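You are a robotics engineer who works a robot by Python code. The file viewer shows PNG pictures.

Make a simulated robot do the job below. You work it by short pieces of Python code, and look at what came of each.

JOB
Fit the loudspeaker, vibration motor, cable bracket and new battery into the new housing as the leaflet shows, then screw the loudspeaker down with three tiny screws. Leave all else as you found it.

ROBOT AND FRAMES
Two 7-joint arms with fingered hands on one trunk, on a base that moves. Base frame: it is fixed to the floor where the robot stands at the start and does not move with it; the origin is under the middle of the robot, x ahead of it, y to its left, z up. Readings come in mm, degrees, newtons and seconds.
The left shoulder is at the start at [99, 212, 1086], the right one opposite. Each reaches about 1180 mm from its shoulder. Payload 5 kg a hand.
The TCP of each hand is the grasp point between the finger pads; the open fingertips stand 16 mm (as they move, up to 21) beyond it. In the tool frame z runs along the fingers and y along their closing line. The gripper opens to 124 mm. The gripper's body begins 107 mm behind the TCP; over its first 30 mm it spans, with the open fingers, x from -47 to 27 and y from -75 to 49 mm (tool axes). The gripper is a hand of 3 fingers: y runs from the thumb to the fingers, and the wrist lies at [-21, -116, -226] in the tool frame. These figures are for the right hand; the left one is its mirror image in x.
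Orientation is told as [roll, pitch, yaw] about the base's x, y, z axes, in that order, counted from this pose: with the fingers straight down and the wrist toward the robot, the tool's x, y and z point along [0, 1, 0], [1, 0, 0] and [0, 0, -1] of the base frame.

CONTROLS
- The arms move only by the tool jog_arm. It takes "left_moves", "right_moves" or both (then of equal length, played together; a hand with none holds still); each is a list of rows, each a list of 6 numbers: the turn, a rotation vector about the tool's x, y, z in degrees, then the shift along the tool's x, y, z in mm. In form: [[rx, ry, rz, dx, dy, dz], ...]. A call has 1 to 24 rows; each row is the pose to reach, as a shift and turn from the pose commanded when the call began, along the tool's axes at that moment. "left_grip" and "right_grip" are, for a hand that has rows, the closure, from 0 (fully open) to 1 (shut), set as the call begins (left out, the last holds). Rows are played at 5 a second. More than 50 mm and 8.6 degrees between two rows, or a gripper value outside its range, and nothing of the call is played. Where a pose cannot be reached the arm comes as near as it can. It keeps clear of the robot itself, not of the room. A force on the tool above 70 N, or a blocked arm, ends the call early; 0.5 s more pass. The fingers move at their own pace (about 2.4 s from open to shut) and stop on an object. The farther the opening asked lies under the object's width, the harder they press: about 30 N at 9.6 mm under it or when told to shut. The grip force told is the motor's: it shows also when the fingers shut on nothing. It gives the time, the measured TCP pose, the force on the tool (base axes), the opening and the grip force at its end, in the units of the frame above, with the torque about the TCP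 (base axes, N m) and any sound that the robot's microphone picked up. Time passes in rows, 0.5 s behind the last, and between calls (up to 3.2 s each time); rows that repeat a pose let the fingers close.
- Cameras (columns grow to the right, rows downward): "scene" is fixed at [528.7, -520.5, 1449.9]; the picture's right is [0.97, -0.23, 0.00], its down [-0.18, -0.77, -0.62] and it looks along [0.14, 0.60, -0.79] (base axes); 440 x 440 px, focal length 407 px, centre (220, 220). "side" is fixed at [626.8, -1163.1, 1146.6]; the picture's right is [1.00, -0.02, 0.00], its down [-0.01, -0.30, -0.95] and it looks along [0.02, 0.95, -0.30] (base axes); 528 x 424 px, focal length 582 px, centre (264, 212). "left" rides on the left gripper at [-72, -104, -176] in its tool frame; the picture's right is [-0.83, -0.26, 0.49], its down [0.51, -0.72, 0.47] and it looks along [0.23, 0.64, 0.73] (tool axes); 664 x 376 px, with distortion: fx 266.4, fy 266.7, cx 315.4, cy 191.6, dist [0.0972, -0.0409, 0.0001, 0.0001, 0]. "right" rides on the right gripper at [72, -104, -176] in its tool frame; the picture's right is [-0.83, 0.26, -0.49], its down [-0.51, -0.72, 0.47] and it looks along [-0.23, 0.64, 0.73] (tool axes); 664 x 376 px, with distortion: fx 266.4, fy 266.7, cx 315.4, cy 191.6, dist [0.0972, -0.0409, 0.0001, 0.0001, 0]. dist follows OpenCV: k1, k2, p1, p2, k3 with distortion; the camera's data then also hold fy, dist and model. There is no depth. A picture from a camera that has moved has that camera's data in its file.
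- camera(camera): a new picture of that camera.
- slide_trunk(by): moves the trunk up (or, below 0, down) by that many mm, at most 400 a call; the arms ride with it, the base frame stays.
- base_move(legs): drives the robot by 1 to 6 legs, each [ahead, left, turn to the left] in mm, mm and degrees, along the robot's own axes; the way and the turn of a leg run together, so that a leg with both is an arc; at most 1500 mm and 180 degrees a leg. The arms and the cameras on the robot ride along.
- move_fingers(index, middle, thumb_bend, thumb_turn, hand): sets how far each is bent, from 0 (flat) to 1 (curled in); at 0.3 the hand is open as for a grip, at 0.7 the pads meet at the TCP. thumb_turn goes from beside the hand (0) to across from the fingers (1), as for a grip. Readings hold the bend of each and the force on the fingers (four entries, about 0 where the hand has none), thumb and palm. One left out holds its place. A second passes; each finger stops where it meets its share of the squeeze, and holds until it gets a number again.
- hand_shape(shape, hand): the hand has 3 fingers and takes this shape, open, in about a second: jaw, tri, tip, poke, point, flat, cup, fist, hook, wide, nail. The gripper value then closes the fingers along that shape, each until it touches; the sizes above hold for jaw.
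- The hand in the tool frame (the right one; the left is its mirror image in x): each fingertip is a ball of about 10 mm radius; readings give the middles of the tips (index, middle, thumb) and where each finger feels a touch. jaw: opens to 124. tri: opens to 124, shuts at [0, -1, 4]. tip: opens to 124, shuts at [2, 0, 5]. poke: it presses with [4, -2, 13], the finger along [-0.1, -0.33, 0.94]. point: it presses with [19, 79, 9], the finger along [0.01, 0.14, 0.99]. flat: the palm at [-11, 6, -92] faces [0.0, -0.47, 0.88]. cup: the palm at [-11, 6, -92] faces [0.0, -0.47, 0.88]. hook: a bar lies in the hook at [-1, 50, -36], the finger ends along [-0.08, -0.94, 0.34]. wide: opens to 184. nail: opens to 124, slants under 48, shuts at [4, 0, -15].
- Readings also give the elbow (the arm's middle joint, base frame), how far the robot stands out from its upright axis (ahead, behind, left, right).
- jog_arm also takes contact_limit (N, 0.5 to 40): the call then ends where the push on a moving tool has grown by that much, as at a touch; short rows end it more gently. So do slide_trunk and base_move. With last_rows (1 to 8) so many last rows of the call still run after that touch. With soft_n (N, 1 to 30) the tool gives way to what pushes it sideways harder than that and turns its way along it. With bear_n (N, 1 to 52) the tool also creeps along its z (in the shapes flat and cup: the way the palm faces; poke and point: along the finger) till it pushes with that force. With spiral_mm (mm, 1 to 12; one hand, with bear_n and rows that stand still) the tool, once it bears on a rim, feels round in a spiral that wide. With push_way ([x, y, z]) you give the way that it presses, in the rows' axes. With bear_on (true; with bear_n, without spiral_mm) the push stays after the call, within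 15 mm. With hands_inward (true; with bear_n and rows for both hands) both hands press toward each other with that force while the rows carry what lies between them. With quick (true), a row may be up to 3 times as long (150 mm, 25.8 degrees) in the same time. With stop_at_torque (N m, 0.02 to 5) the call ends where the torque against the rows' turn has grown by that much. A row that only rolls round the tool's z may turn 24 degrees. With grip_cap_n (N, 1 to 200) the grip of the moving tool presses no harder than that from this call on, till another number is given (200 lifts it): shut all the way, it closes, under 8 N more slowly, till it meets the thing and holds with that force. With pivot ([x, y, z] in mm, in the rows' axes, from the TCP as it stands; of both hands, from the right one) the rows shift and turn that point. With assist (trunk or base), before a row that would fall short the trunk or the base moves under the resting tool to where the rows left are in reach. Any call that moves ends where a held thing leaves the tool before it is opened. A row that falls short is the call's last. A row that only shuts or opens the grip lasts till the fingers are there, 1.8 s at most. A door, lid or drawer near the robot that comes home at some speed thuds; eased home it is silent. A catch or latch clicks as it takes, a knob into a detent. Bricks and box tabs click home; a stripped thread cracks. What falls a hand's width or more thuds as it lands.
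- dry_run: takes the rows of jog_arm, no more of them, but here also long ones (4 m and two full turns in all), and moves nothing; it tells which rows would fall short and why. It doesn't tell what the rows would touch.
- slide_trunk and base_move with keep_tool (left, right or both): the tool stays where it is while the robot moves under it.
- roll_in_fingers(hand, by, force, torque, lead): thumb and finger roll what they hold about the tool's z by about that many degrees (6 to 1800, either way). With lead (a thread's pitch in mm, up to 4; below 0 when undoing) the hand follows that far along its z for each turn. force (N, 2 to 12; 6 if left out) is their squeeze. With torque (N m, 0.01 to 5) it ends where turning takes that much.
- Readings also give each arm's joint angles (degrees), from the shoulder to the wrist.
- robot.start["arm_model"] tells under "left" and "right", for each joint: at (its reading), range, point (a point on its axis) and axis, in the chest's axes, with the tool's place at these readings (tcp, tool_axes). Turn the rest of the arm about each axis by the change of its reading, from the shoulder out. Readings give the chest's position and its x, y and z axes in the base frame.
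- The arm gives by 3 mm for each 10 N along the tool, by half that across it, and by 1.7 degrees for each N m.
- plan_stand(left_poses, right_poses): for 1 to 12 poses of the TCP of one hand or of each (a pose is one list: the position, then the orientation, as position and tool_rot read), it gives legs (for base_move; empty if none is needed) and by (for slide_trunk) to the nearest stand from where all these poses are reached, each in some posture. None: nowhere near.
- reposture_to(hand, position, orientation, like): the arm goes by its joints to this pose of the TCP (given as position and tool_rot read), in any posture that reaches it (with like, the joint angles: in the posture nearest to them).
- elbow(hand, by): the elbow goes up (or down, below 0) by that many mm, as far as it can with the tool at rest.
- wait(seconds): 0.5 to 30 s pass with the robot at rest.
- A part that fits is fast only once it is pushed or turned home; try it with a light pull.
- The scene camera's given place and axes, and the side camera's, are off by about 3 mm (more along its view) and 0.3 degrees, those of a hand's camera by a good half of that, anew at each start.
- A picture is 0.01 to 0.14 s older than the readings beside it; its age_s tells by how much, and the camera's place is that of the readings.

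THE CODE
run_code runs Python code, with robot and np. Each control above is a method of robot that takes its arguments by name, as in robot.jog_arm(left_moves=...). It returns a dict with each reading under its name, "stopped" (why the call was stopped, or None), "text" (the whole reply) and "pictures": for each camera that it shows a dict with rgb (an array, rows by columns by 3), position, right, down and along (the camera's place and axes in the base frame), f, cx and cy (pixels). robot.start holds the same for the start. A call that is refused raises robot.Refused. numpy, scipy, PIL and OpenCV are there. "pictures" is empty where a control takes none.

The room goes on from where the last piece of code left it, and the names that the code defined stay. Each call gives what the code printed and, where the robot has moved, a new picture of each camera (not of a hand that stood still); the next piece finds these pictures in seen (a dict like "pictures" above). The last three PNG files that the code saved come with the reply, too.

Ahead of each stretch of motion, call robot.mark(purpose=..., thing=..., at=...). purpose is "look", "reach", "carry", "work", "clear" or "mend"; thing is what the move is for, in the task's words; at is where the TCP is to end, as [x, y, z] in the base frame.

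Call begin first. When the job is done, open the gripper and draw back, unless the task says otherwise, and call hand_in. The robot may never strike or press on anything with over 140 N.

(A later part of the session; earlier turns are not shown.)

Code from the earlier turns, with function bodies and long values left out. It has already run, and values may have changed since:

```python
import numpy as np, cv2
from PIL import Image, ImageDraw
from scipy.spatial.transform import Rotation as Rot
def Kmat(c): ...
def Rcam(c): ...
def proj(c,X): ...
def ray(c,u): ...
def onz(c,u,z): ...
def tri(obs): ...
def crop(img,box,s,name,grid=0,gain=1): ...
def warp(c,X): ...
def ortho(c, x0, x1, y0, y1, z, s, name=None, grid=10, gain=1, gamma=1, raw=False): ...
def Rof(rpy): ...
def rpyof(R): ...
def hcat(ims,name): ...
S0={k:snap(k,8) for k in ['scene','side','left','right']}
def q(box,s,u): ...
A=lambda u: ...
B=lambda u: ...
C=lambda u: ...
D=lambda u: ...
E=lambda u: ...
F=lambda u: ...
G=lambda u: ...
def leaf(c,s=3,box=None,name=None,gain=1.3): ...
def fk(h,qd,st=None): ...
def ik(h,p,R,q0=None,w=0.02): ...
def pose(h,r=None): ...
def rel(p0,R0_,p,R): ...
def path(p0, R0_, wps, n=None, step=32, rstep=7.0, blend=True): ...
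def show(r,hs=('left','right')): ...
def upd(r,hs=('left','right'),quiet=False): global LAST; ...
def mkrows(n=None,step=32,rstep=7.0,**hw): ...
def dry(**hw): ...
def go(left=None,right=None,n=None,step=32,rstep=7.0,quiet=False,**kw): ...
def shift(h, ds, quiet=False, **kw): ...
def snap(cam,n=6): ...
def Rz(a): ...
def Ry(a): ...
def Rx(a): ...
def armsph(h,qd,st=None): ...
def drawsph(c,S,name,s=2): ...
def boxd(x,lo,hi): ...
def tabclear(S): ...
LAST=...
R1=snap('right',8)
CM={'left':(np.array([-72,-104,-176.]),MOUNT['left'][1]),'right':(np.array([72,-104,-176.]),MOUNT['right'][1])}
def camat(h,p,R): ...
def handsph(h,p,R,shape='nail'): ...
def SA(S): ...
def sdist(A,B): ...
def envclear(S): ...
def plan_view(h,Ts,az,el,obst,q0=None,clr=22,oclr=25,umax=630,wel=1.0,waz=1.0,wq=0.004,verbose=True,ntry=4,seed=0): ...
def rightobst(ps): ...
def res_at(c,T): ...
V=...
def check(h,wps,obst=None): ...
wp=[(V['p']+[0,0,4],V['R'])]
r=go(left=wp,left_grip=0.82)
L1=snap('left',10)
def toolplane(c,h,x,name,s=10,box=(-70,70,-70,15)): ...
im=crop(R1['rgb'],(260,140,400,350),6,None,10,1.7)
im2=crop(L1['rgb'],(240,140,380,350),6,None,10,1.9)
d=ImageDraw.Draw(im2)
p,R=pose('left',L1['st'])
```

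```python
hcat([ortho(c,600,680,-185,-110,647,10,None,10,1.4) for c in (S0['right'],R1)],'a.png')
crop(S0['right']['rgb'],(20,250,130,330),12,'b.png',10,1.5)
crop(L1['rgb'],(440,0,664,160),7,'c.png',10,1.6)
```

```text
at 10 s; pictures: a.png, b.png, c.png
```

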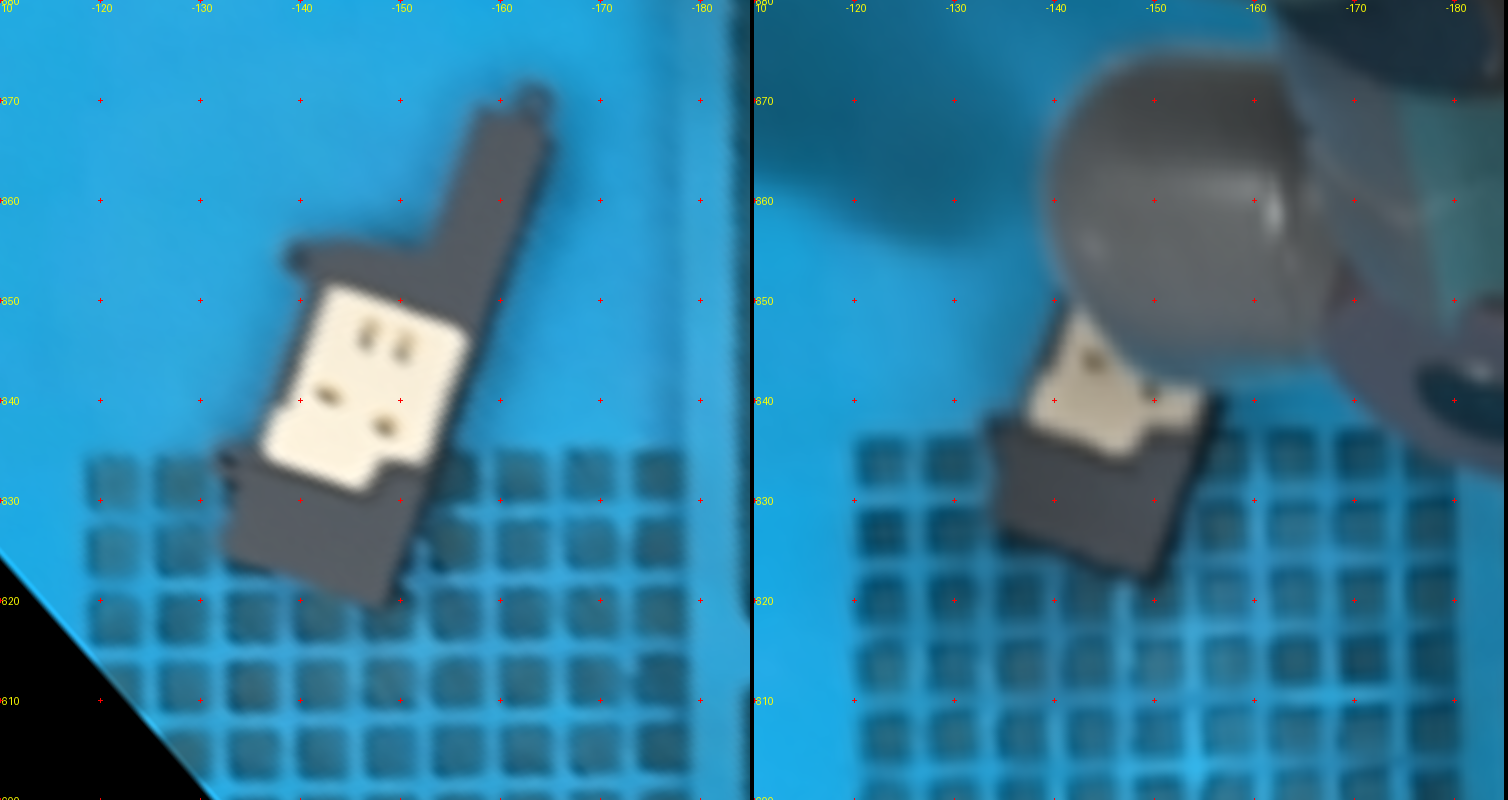

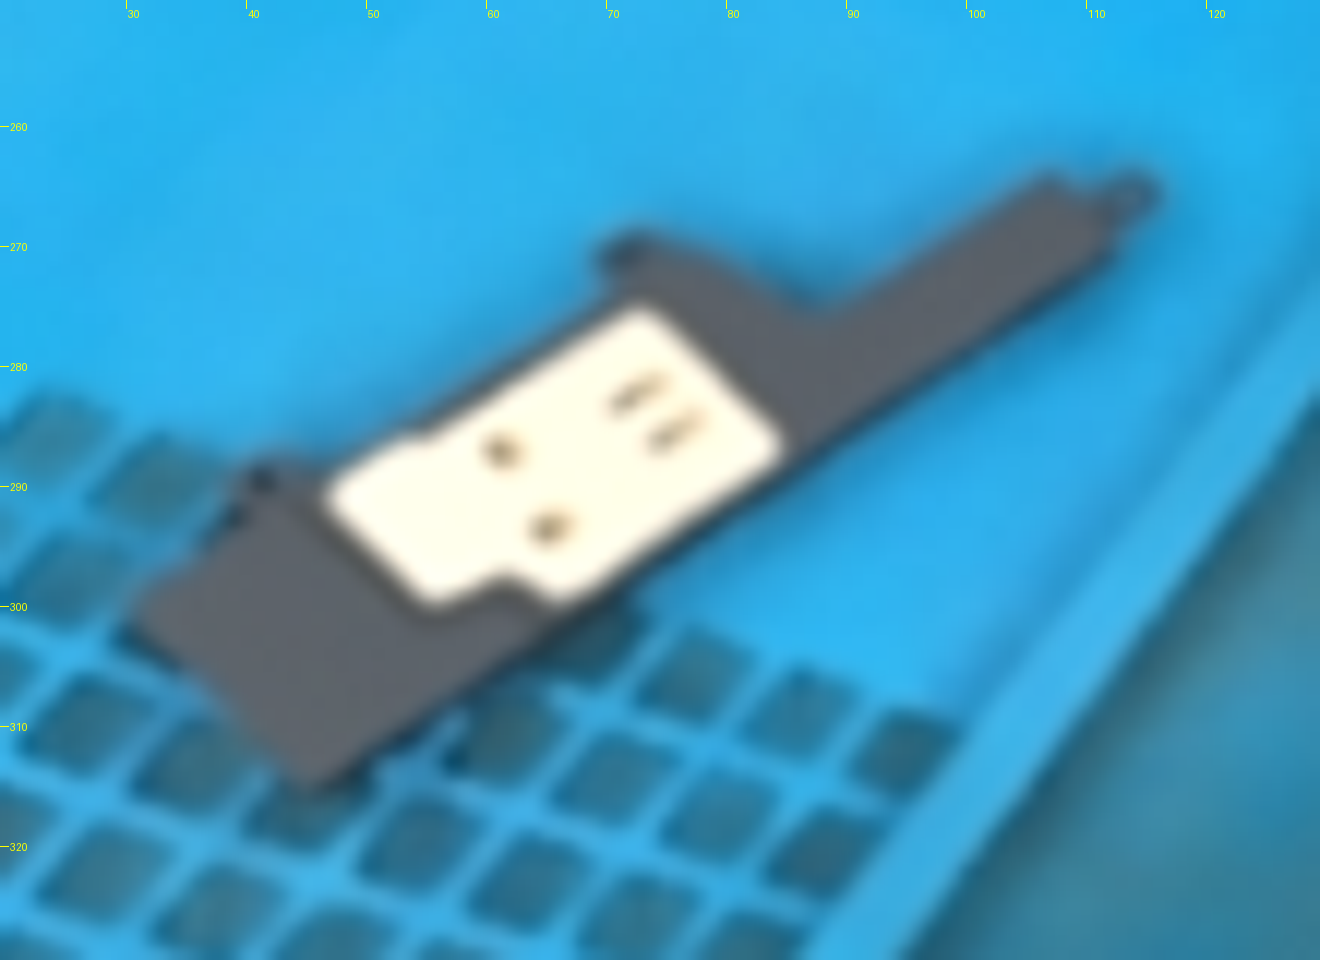

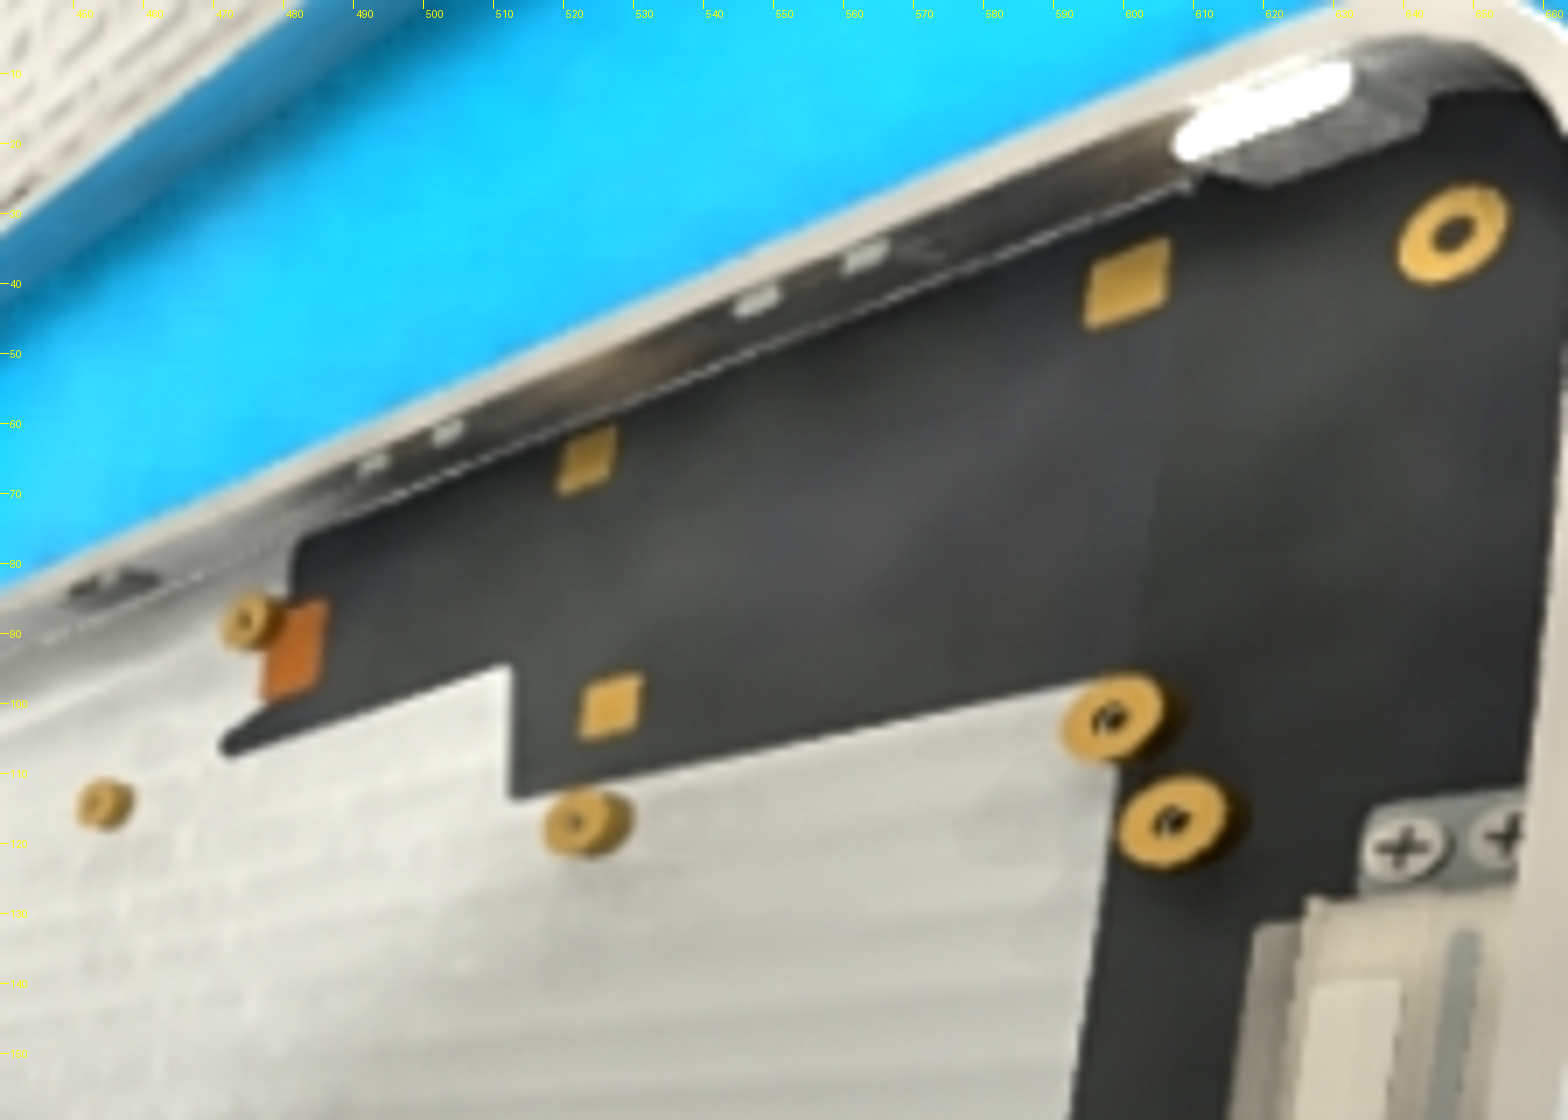

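```python
robot.mark(purpose='reach',thing='loudspeaker',at=[645,-148.5,643])
r=go(right=[([645,-148.5,654],Rof([0,0,70.2]))],n=3,right_grip=0.77)
r=shift('right',[[0,0,-2*i] for i in range(1,10)],contact_limit=2.5)
R2=snap('right',6)
im=crop(R2['rgb'],(250,170,390,330),7,None,10,1.6)
hcat([im,ortho(R2,600,680,-185,-110,647,10,None,10,1.4)],'a.png')
```

```text
t 11.1 stopped: None
  right [644.7, -149.4, 653.1] [0.2, 0.3, 70.2] F [-0.6, -0.2, 0.1] T [-0.02, 0.02, -0.02] w 28.8 g 0.1 ff [0.0, 0.0, 0.0, 0.0, 0.1, 0.0]
     tips [[4.2, 24.0, -14.2], [-13.8, -3.3, -56.2], [2.9, -26.0, -15.5]] q [48.0, 32.8, -25.5, 102.9, 61.8, -75.0, -41.5]
   > right joints allow a turn about the tool's z of: [180.0, -170.0]
t 12.9 stopped: stopped in row 6 (right hand): the force on the tool changed by as much as was asked; the commanded pose now lies on the row's line, as far along as the tool got
  right [645.9, -149.8, 645.3] [0.2, 0.3, 70.2] F [0.2, 1.4, 0.3] T [-0.02, 0.0, -0.01] w 28.6 g 0.0 ff [0.1, 0.0, 0.0, 0.0, 0.1, 0.0]
     tips [[3.6, 24.3, -13.5], [-13.8, -3.3, -56.2], [2.7, -25.0, -16.0]] q [47.7, 32.7, -25.8, 102.1, 61.6, -74.4, -42.1]
   > right joints allow a turn about the tool's z of: [180.0, -160.0]
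   > stopped in row 6 (right hand): the force on the tool changed by as much as was asked; the commanded pose now lies on the row's line, as far along as the tool got
at 13 s; pictures: scene, right, side, a.png
```

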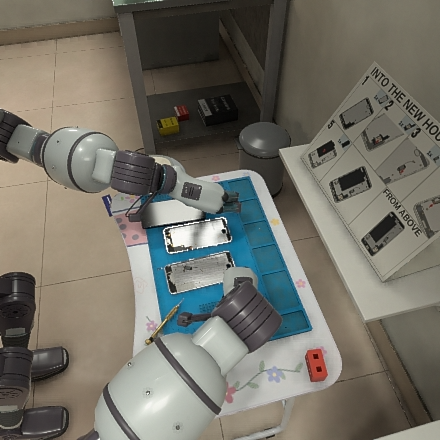

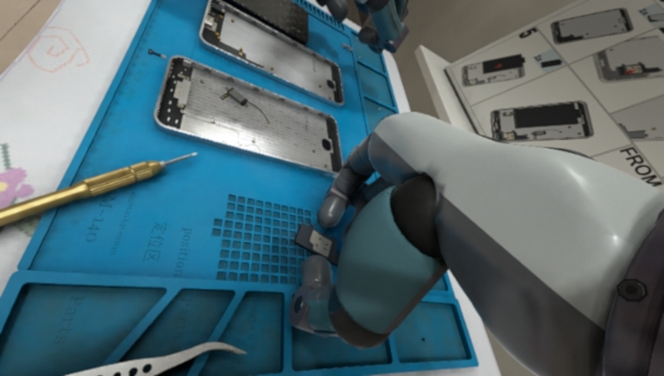

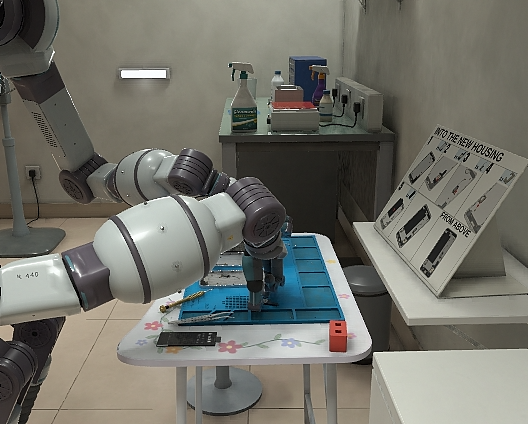

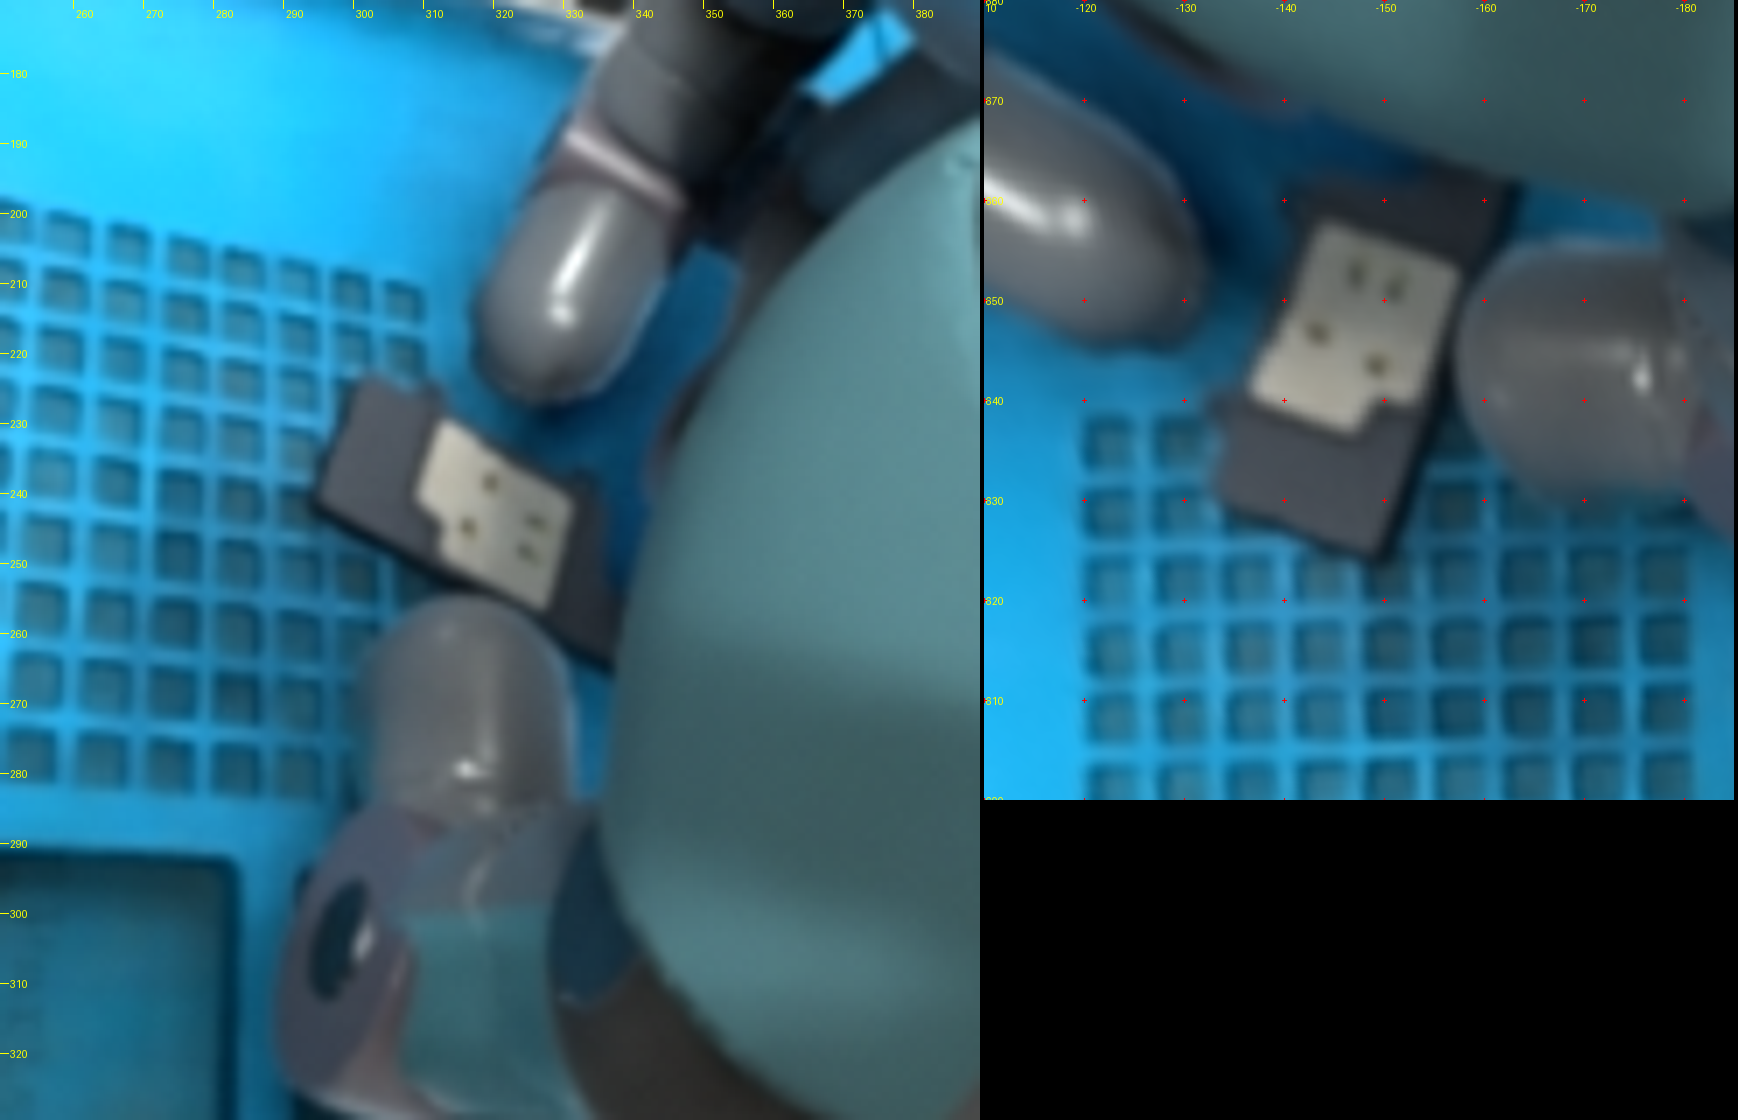

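```python
def toolcam(c):
    h=c['cam']; t=camat(h,np.zeros(3),np.eye(3)); t['rgb']=c['rgb']; return t
for c in (R1,R2,L1):
    t=toolcam(c); h=c['cam']
    print([ (proj(t,np.array(tp))).round(1) for tp in c['st'][h+'_fingertips']])
t=toolcam(R2)
bx=(250,170)
for nm,u in (('corner BR top',(316,497)),('corner BL top',(362,378)),('plate TR',(545,610)),('plate TL',(574,502)),('plate BL',(443,420))):
    uu=q(bx,7,u); print(nm,[onz(t,uu,z).round(1) for z in (-9,-7,-5,-3)])
im=crop(R2['rgb'],(280,190,360,300),11,None,10,1.6); d=ImageDraw.Draw(im)
for tp in R2['st']['right_fingertips']:
    X=np.array(tp); u=(proj(t,X)+.5-[280,190])*11; rr=10*266.4/((X-t['position'])@t['along'])*11
    d.ellipse([u[0]-rr,u[1]-rr,u[0]+rr,u[1]+rr],outline='red')
im.save('a.png')
SD2=snap('side',6); crop(SD2['rgb'],(225,260,305,330),14,'b.png',10,1.3)
```

```text
[array([329.1, 209.8]), array([374.1, 233.5]), array([312.2, 272.8])]
[array([327.5, 214.2]), array([374.9, 233.7]), array([314. , 269.5])]
[array([304.3, 217. ]), array([255.1, 235.1]), array([315.9, 267.8])]
corner BR top [array([20.7, -8.7, -9. ]), array([20.1, -7.5, -7. ]), array([19.5, -6.4, -5. ]), array([18.9, -5.2, -3. ])]
corner BL top [array([20.5,  6.9, -9. ]), array([19.8,  8.2, -7. ]), array([19.2,  9.6, -5. ]), array([18.6, 10.9, -3. ])]
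plate TR [array([-8. , -7.3, -9. ]), array([-9. , -6.1, -7. ]), array([-9.9, -5. , -5. ]), array([-10.9,  -3.8,  -3. ])]
plate TL [array([-8.2,  6.6, -9. ]), array([-9.1,  7.9, -7. ]), array([-10.1,   9.2,  -5. ]), array([-11. ,  10.5,  -3. ])]
plate BL [array([ 9.9,  7.4, -9. ]), array([ 9.2,  8.7, -7. ]), array([ 8.4, 10.1, -5. ]), array([ 7.7, 11.4, -3. ])]
at 13 s; pictures: a.png, b.png
```

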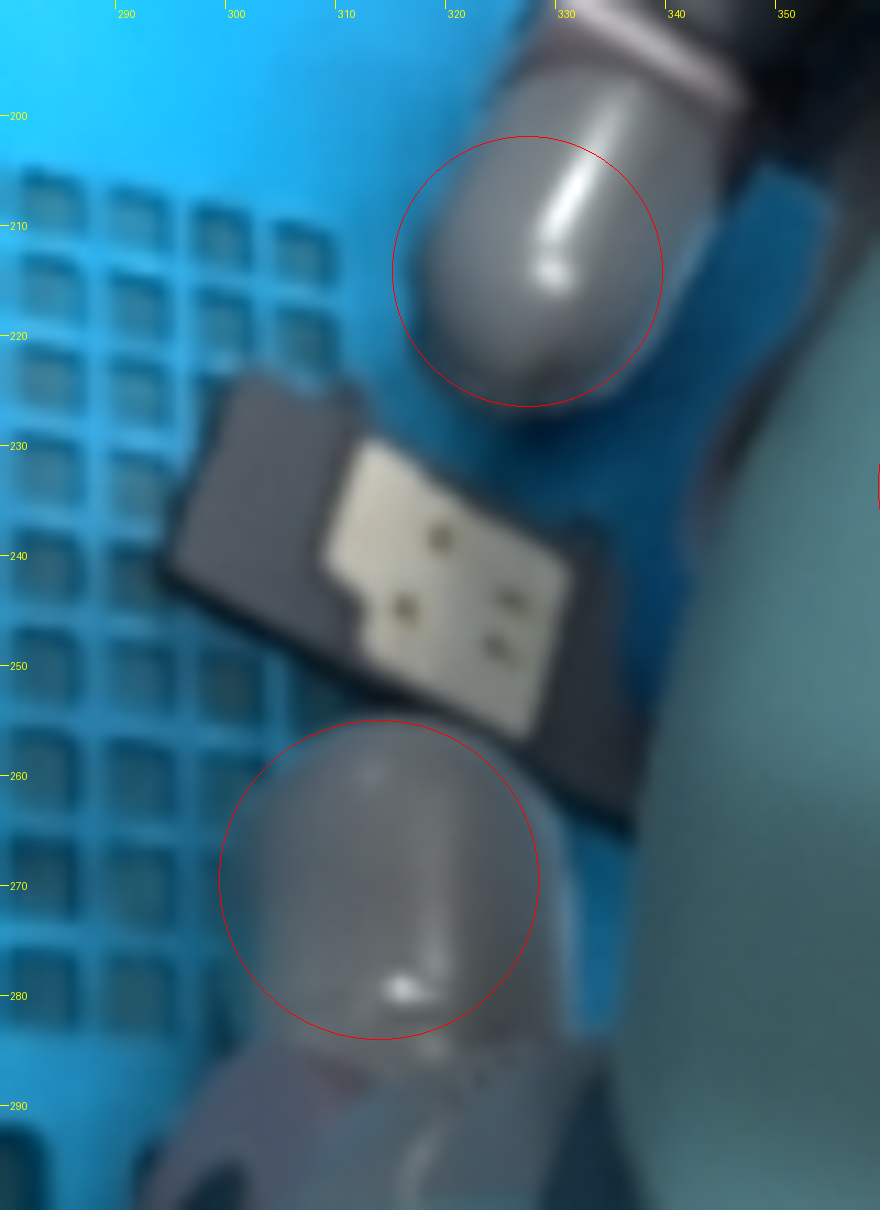

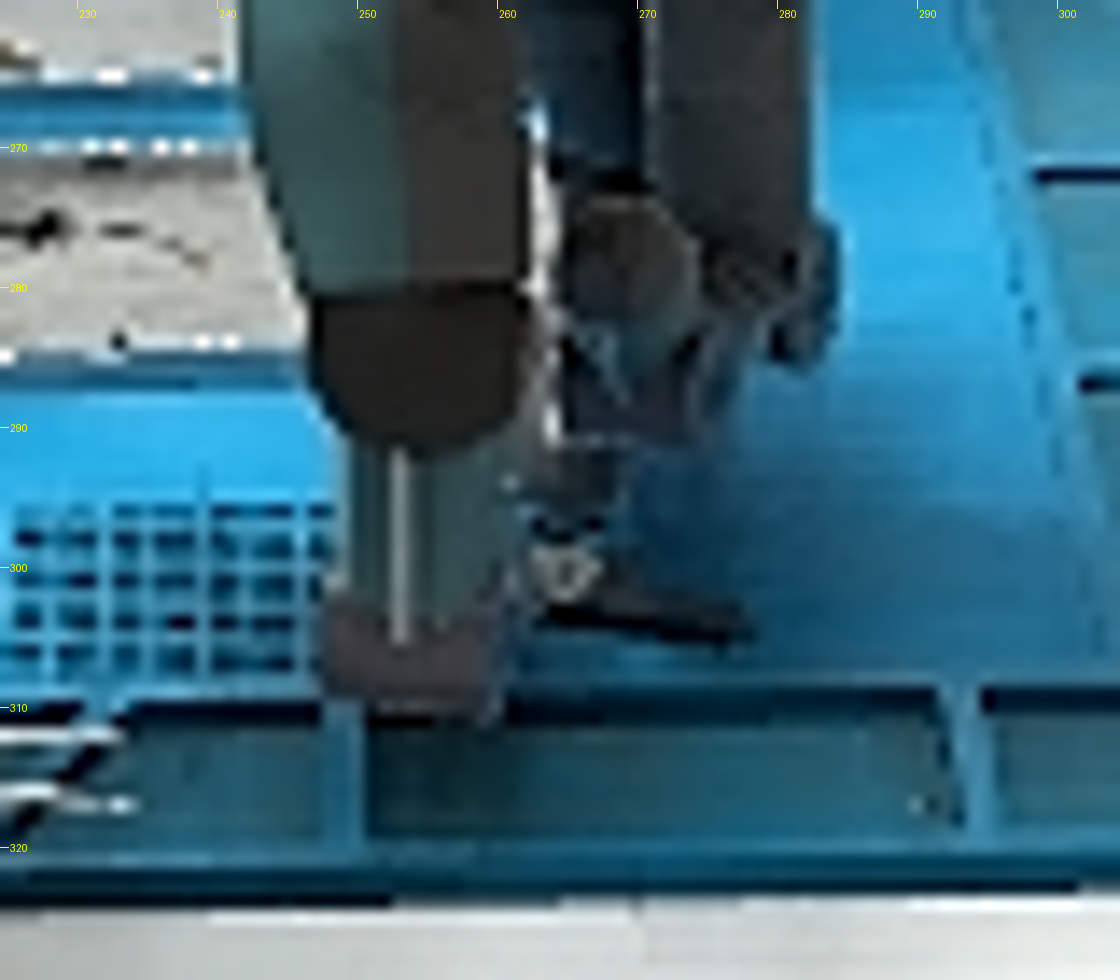

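```python
r=upd(robot.jog_arm(right_moves=[[0,0,0,-1.2,1.2,0]]*5,right_grip=0.815,bear_n=3),('right',))
R3=snap('right',4)
r=upd(robot.jog_arm(right_moves=[[0,0,0,0,0,0]]*6,right_grip=1.0,bear_n=3,grip_cap_n=5),('right',))
R4=snap('right',4)
hcat([crop(c['rgb'],(280,190,360,300),9,None,10,1.6) for c in (R3,R4)],'a.png')
```

```text
t 13.9 stopped: stopped in row 3 (right hand): the held thing left the tool; the commanded pose is now the measured one
  right [646.0, -148.8, 643.8] [0.2, 0.3, 70.2] F [0.3, -0.7, 1.8] T [0.02, 0.02, 0.0] w 11.4 g 13.9 ff [1.3, 0.1, 0.0, 0.1, 1.6, 0.1]
     tips [[6.5, 11.3, -18.3], [-13.1, -4.3, -66.4], [3.3, -12.7, -18.5]] q [47.8, 32.5, -25.8, 101.9, 61.6, -74.3, -42.3]
   > left_mean force: [-0.38, -0.06, 0.18]
   > right_mean force: [0.05, 0.53, 0.91]
   > right_touch: [[9.4, 12.5, -9.2], -, [8.6, -5.4, -9.8]]
   > right joints allow a turn about the tool's z of: [180.0, -160.0]
   > stopped in row 3 (right hand): the held thing left the tool; the commanded pose is now the measured one
t 14.9 stopped: stopped in row 1 (right hand): the held thing left the tool; the commanded pose is now the measured one
  right [646.7, -147.8, 646.3] [0.2, 0.2, 70.2] F [-1.3, -0.2, 2.0] T [0.04, 0.03, 0.02] w 2.0 g 5.2 ff [3.1, 0.1, 0.0, 0.0, 0.0, 0.0]
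     tips [[5.6, 8.0, -16.0], [-12.8, -2.4, -69.6], [3.0, -9.9, -18.0]] q [47.9, 32.6, -25.8, 102.0, 61.7, -74.4, -42.1]
   > right_touch: [[8.9, 10.5, -9.0], -, -]
   > right joints allow a turn about the tool's z of: [180.0, -160.0]
   > stopped in row 1 (right hand): the held thing left the tool; the commanded pose is now the measured one
at 15 s; pictures: scene, right, side, a.png
```

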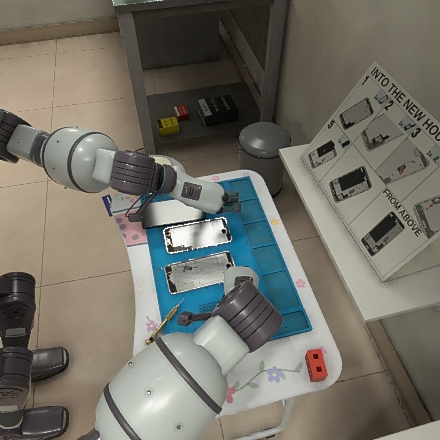

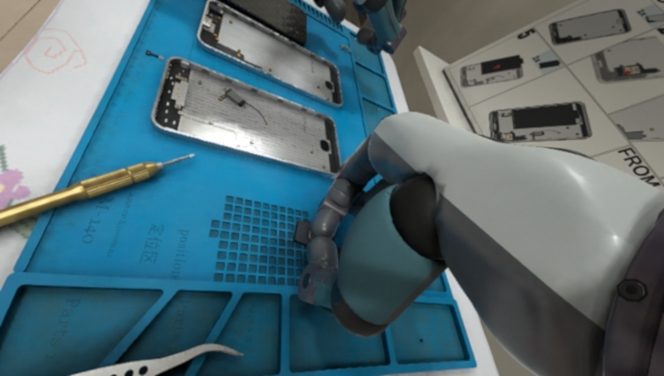

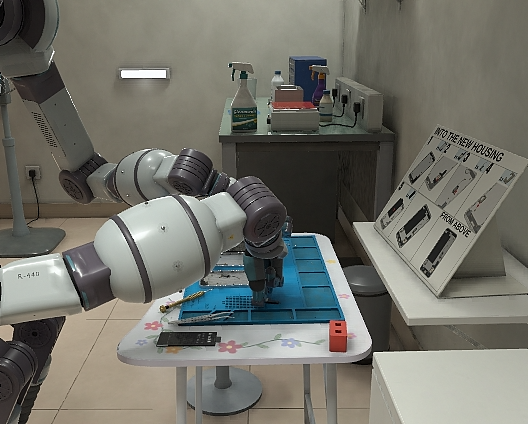

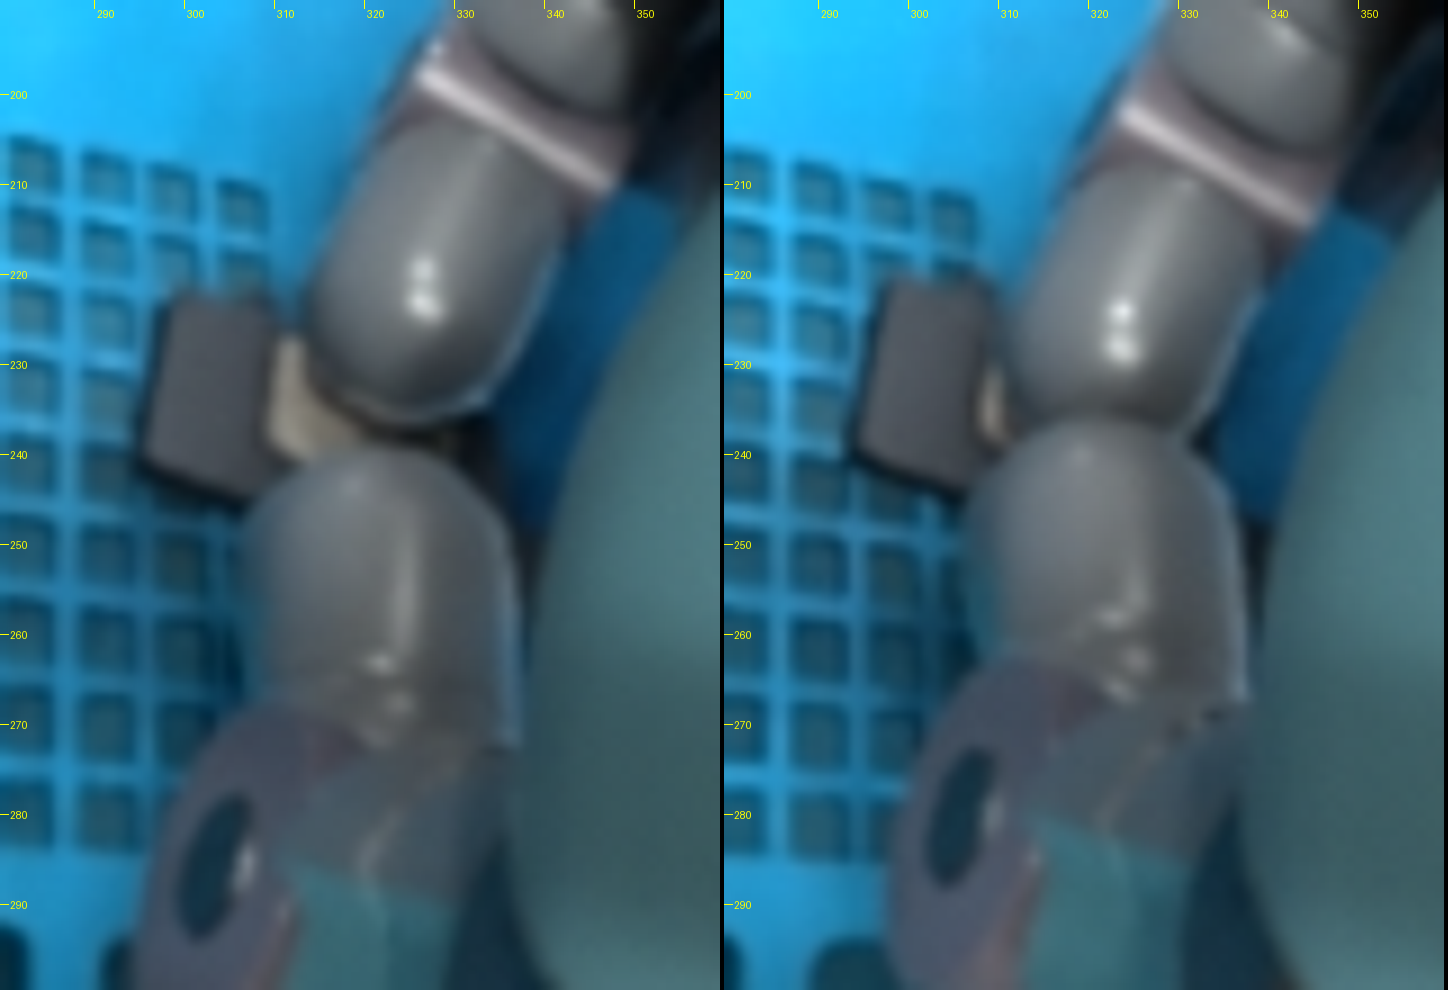

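```python
robot.mark(purpose='mend',thing='loudspeaker',at=[646.5,-147,650])
r=shift('right',[[0,0,3],[0,0,4]],right_grip=1.0,quiet=True)
r=shift('right',[[0,0,0]]*2,right_grip=0.79)
R5=snap('right',6); t=toolcam(R5)
def tortho(c,z,name=None,box=(-35,35,-35,35),s=12,gain=1.6):
    # tool-frame top view: up = -x (tool), left = +y (tool)
    t=toolcam(c); xs=np.arange(box[0],box[1],1/s); ys=np.arange(box[3],box[2],-1/s)
    X=np.stack(np.broadcast_arrays(xs[:,None],ys[None,:],float(z)),-1)
    im=Image.fromarray(np.clip(warp(t,X)*gain,0,255).astype(np.uint8)); d=ImageDraw.Draw(im)
    for x in range(int(np.ceil(box[0]/10))*10,box[1],10):
        d.text((2,(x-box[0])*s-5),'x%d'%x,fill='yellow')
        for y in range(int(np.ceil(box[2]/10))*10,box[3],10):
            u,v=(box[3]-y)*s,(x-box[0])*s; d.line([u-3,v,u+3,v],fill='red'); d.line([u,v-3,u,v+3],fill='red'); d.text((u-8,2),'y%d'%y,fill='yellow')
    if name: im.save(name)
    return im
hcat([tortho(R5,-3),ortho(R5,610,680,-185,-115,650,12,None,10,1.4)],'a.png')
```

```text
t 17.0 stopped: None
  right [646.2, -148.6, 648.5] [0.2, 0.3, 70.2] F [0.3, 0.5, 0.7] T [0.01, 0.0, 0.04] w 24.3 g 0.0 ff [0.1, 0.0, 0.0, 0.0, 0.0, 0.1]
     tips [[3.4, 23.7, -13.8], [-12.4, -4.3, -56.4], [3.3, -23.6, -16.1]] q [48.0, 32.6, -25.8, 102.3, 61.6, -74.6, -41.8]
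   > left_mean force: [-0.03, -0.16, 0.11]
   > right_mean force: [0.05, -0.1, -0.26]
   > right joints allow a turn about the tool's z of: [180.0, -170.0]
at 17 s; pictures: scene, right, side, a.png
```

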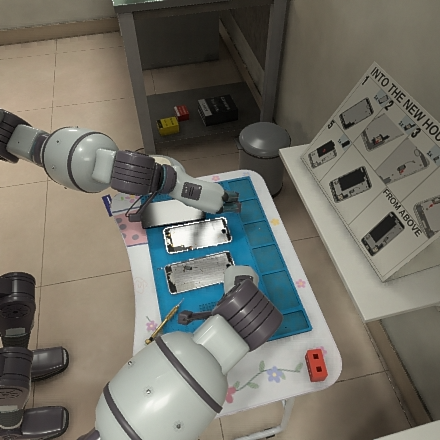

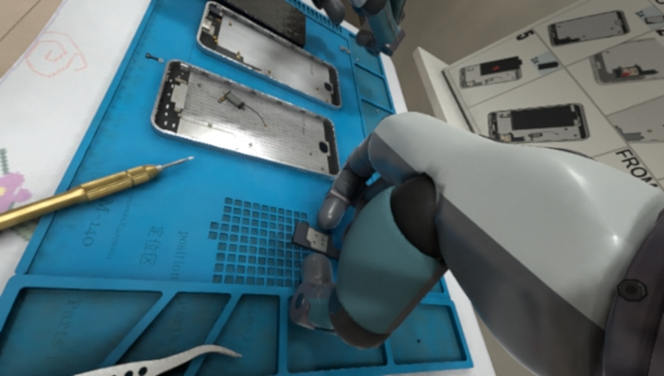

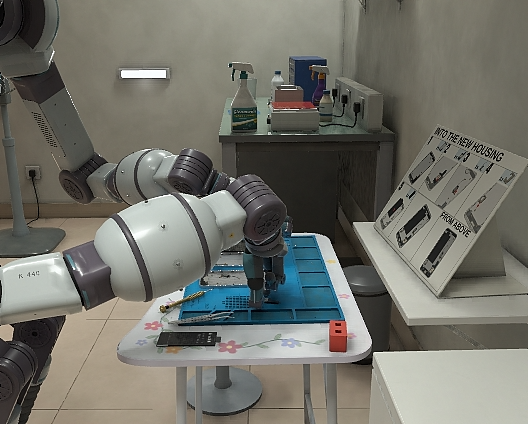

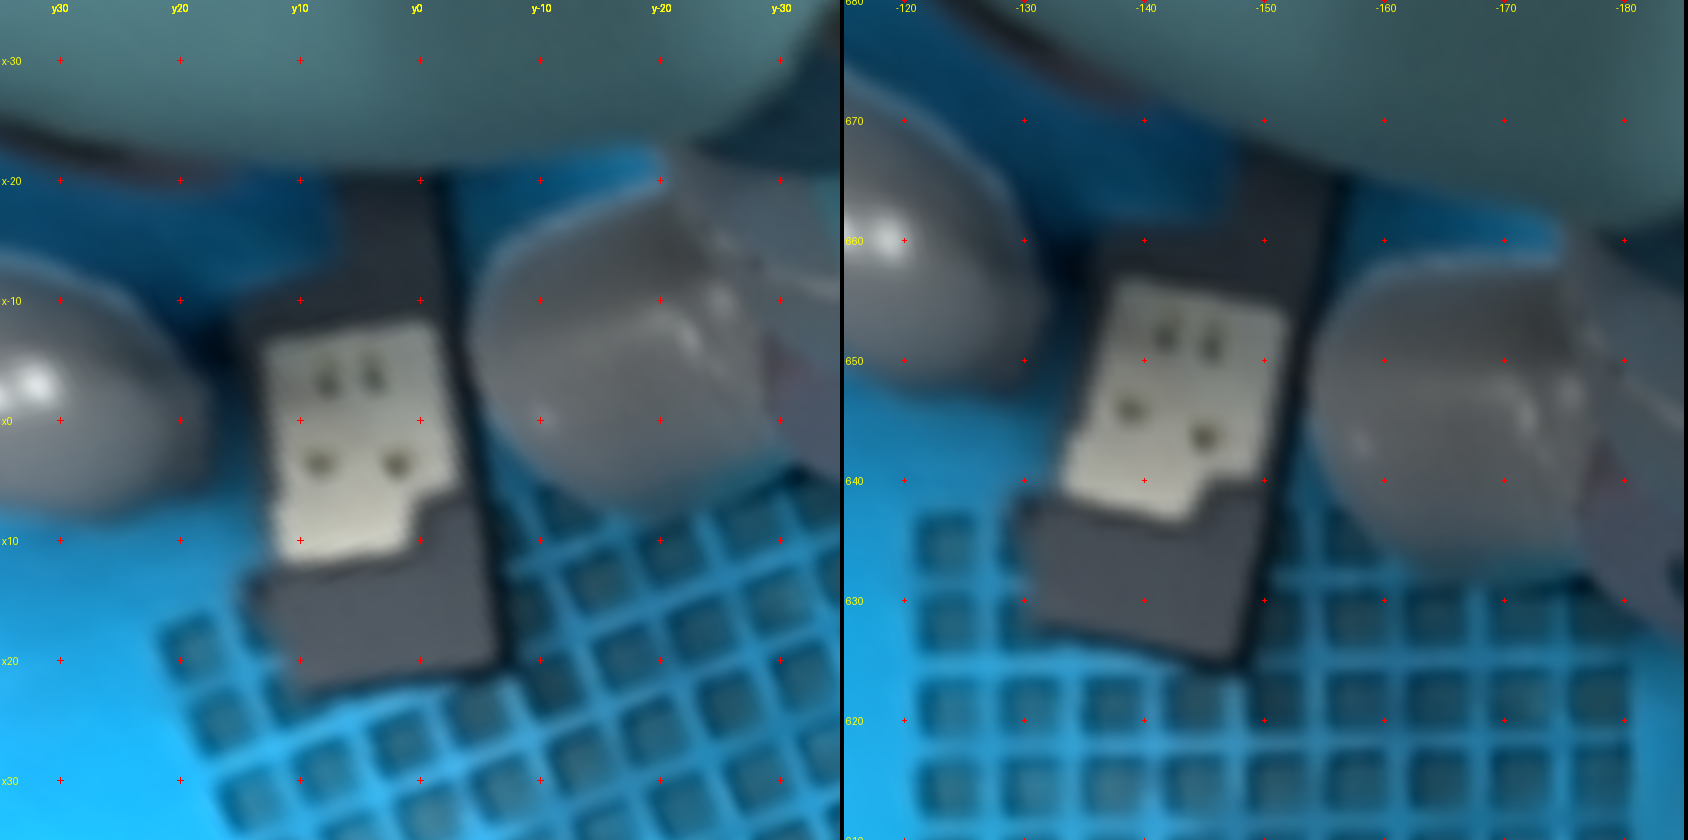

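```python
robot.mark(purpose='reach',thing='loudspeaker',at=[648,-144.5,643])
r=shift('right',[[0.8,2,0,0,0,4.5],[1.5,3.8,-0.5,0,0,9]],quiet=True)
r=upd(robot.jog_arm(right_moves=[[0,0,0,0,0,0]]*8,bear_n=3),('right',))
R6=snap('right',6)
hcat([tortho(R6,-8),ortho(R6,610,680,-185,-115,650,12,None,10,1.4)],'a.png')
```

```text
t 19.7 stopped: None
  right [647.6, -144.9, 643.6] [0.1, 0.2, 78.8] F [0.0, 0.2, 2.4] T [0.04, -0.01, 0.0] w 25.6 g 0.0 ff [2.7, 0.1, 0.0, 0.0, 0.0, 0.0]
     tips [[5.0, 23.5, -14.9], [-12.4, -4.3, -56.4], [3.2, -24.4, -15.8]] q [50.6, 32.5, -27.9, 99.0, 66.3, -77.0, -50.5]
   > left_mean force: [0.06, -0.07, 0.32]
   > right_mean force: [0.01, 0.02, 1.47]
   > right_touch: [[10.2, 17.5, -4.8], -, -]
   > right joints allow a turn about the tool's z of: [190.0, -160.0]
at 20 s; pictures: scene, right, side, a.png
```

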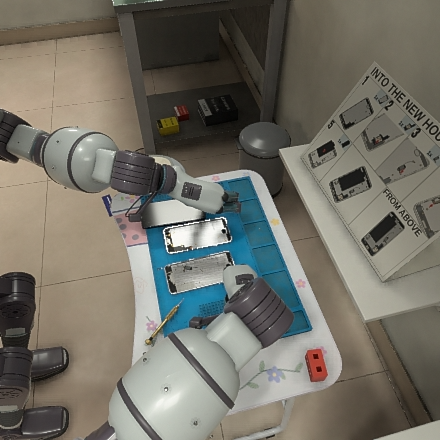

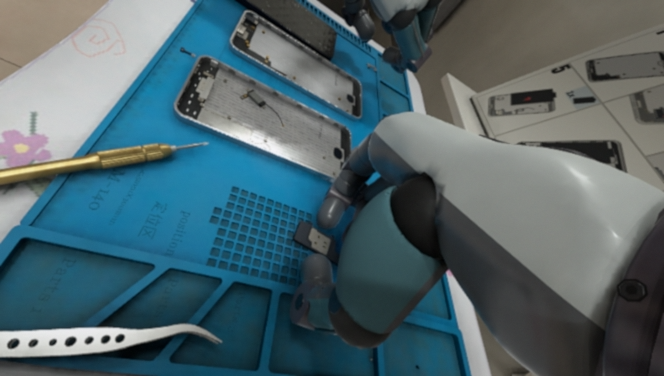

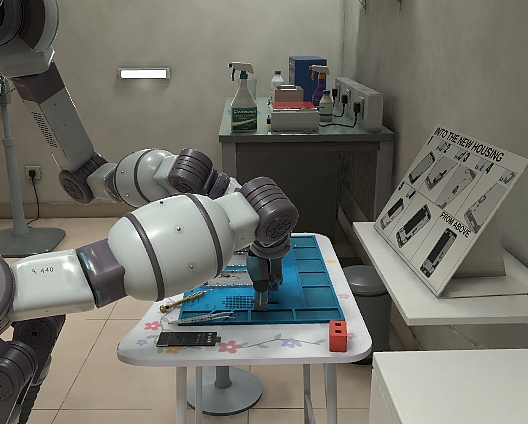

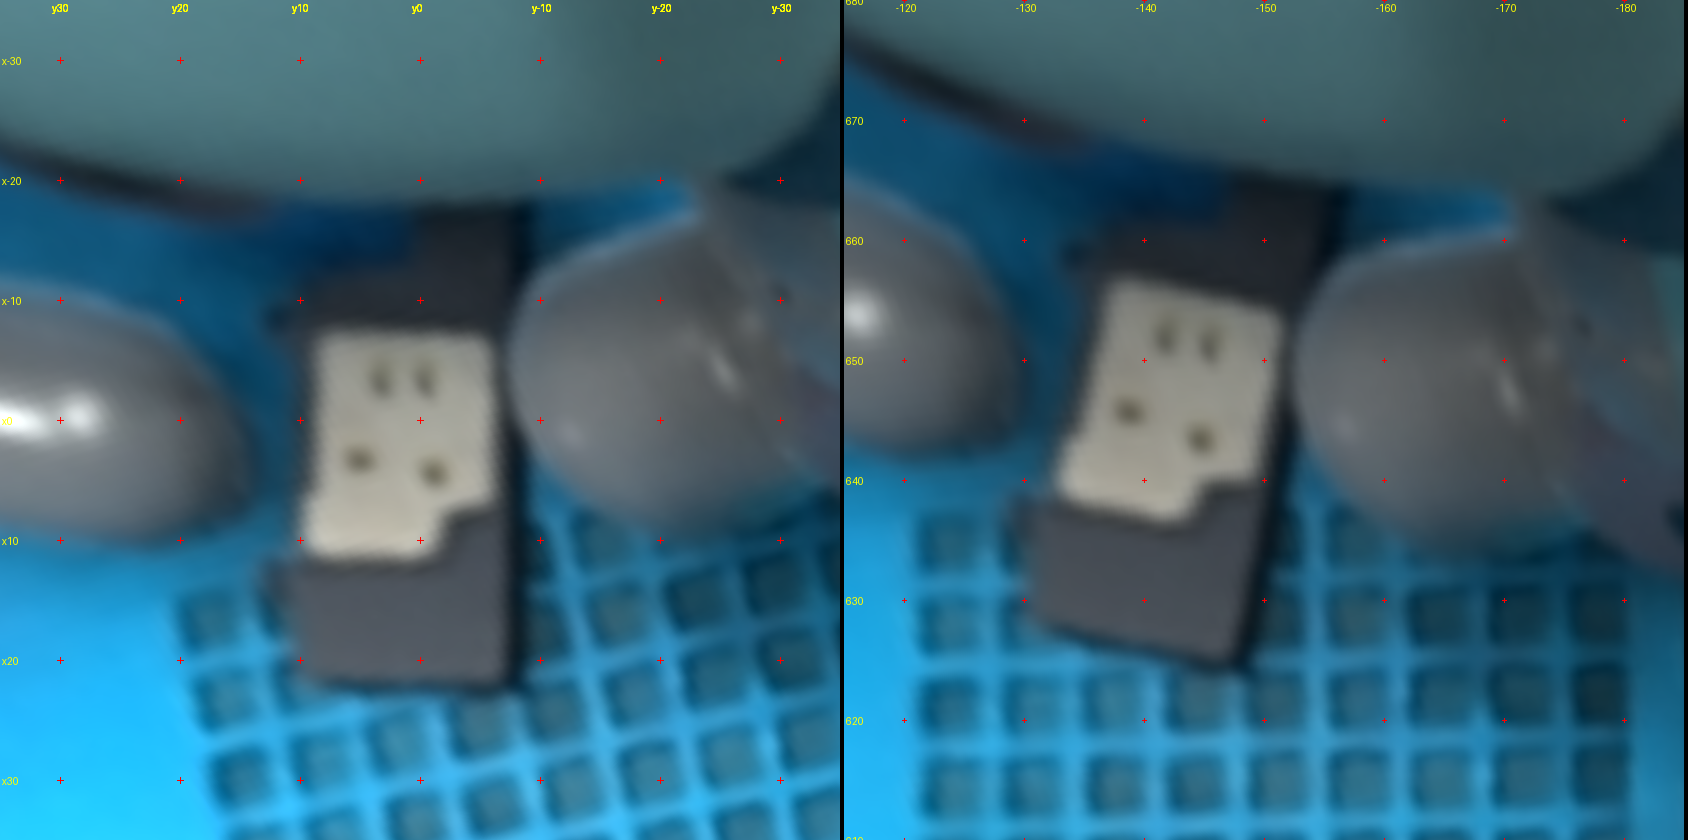

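```python
r=upd(robot.jog_arm(right_moves=[[0,0,0,0,0,0]]*4,bear_n=5),('right',))
r=upd(robot.jog_arm(right_moves=[[0,0,0,0,0,0]]*6,right_grip=1.0,bear_n=4,grip_cap_n=5),('right',))
R7=snap('right',6)
hcat([tortho(R7,-8),crop(R7['rgb'],(280,190,360,300),8,None,10,1.6)],'a.png')
```

```text
t 21.0 stopped: None
  right [647.3, -145.2, 643.7] [0.0, 0.2, 78.9] F [-1.0, -0.5, 4.6] T [0.07, 0.02, 0.0] w 26.4 g 0.3 ff [4.5, 0.0, 0.0, 0.1, 0.1, 0.1]
     tips [[4.9, 23.0, -14.5], [-12.4, -4.3, -56.4], [3.2, -24.4, -15.8]] q [50.6, 32.5, -27.9, 99.0, 66.3, -77.0, -50.6]
   > left_mean force: [-0.15, -0.3, 0.38]
   > right_mean force: [-0.88, -0.66, 4.61]
   > right_touch: [[9.5, 17.4, -4.8], -, -]
   > right joints allow a turn about the tool's z of: [190.0, -160.0]
t 22.8 stopped: None
  right [647.9, -144.5, 643.8] [0.1, 0.1, 79.4] F [1.8, 1.3, 4.3] T [0.02, 0.0, -0.04] w 9.8 g 5.1 ff [6.3, 0.0, 0.0, 0.0, 4.6, 0.0]
     tips [[6.0, 14.0, -13.8], [-13.0, -4.4, -65.6], [3.5, -18.5, -15.8]] q [50.8, 32.5, -28.0, 98.8, 66.5, -77.1, -51.0]
   > left_mean force: [-0.02, -0.02, -0.06]
   > right_mean force: [0.46, 1.31, 3.24]
   > right_touch: [[4.6, 6.5, -6.0], -, [-0.7, -10.9, -5.8]]
   > right joints allow a turn about the tool's z of: [190.0, -160.0]
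at 23 s; pictures: scene, right, side, a.png
```

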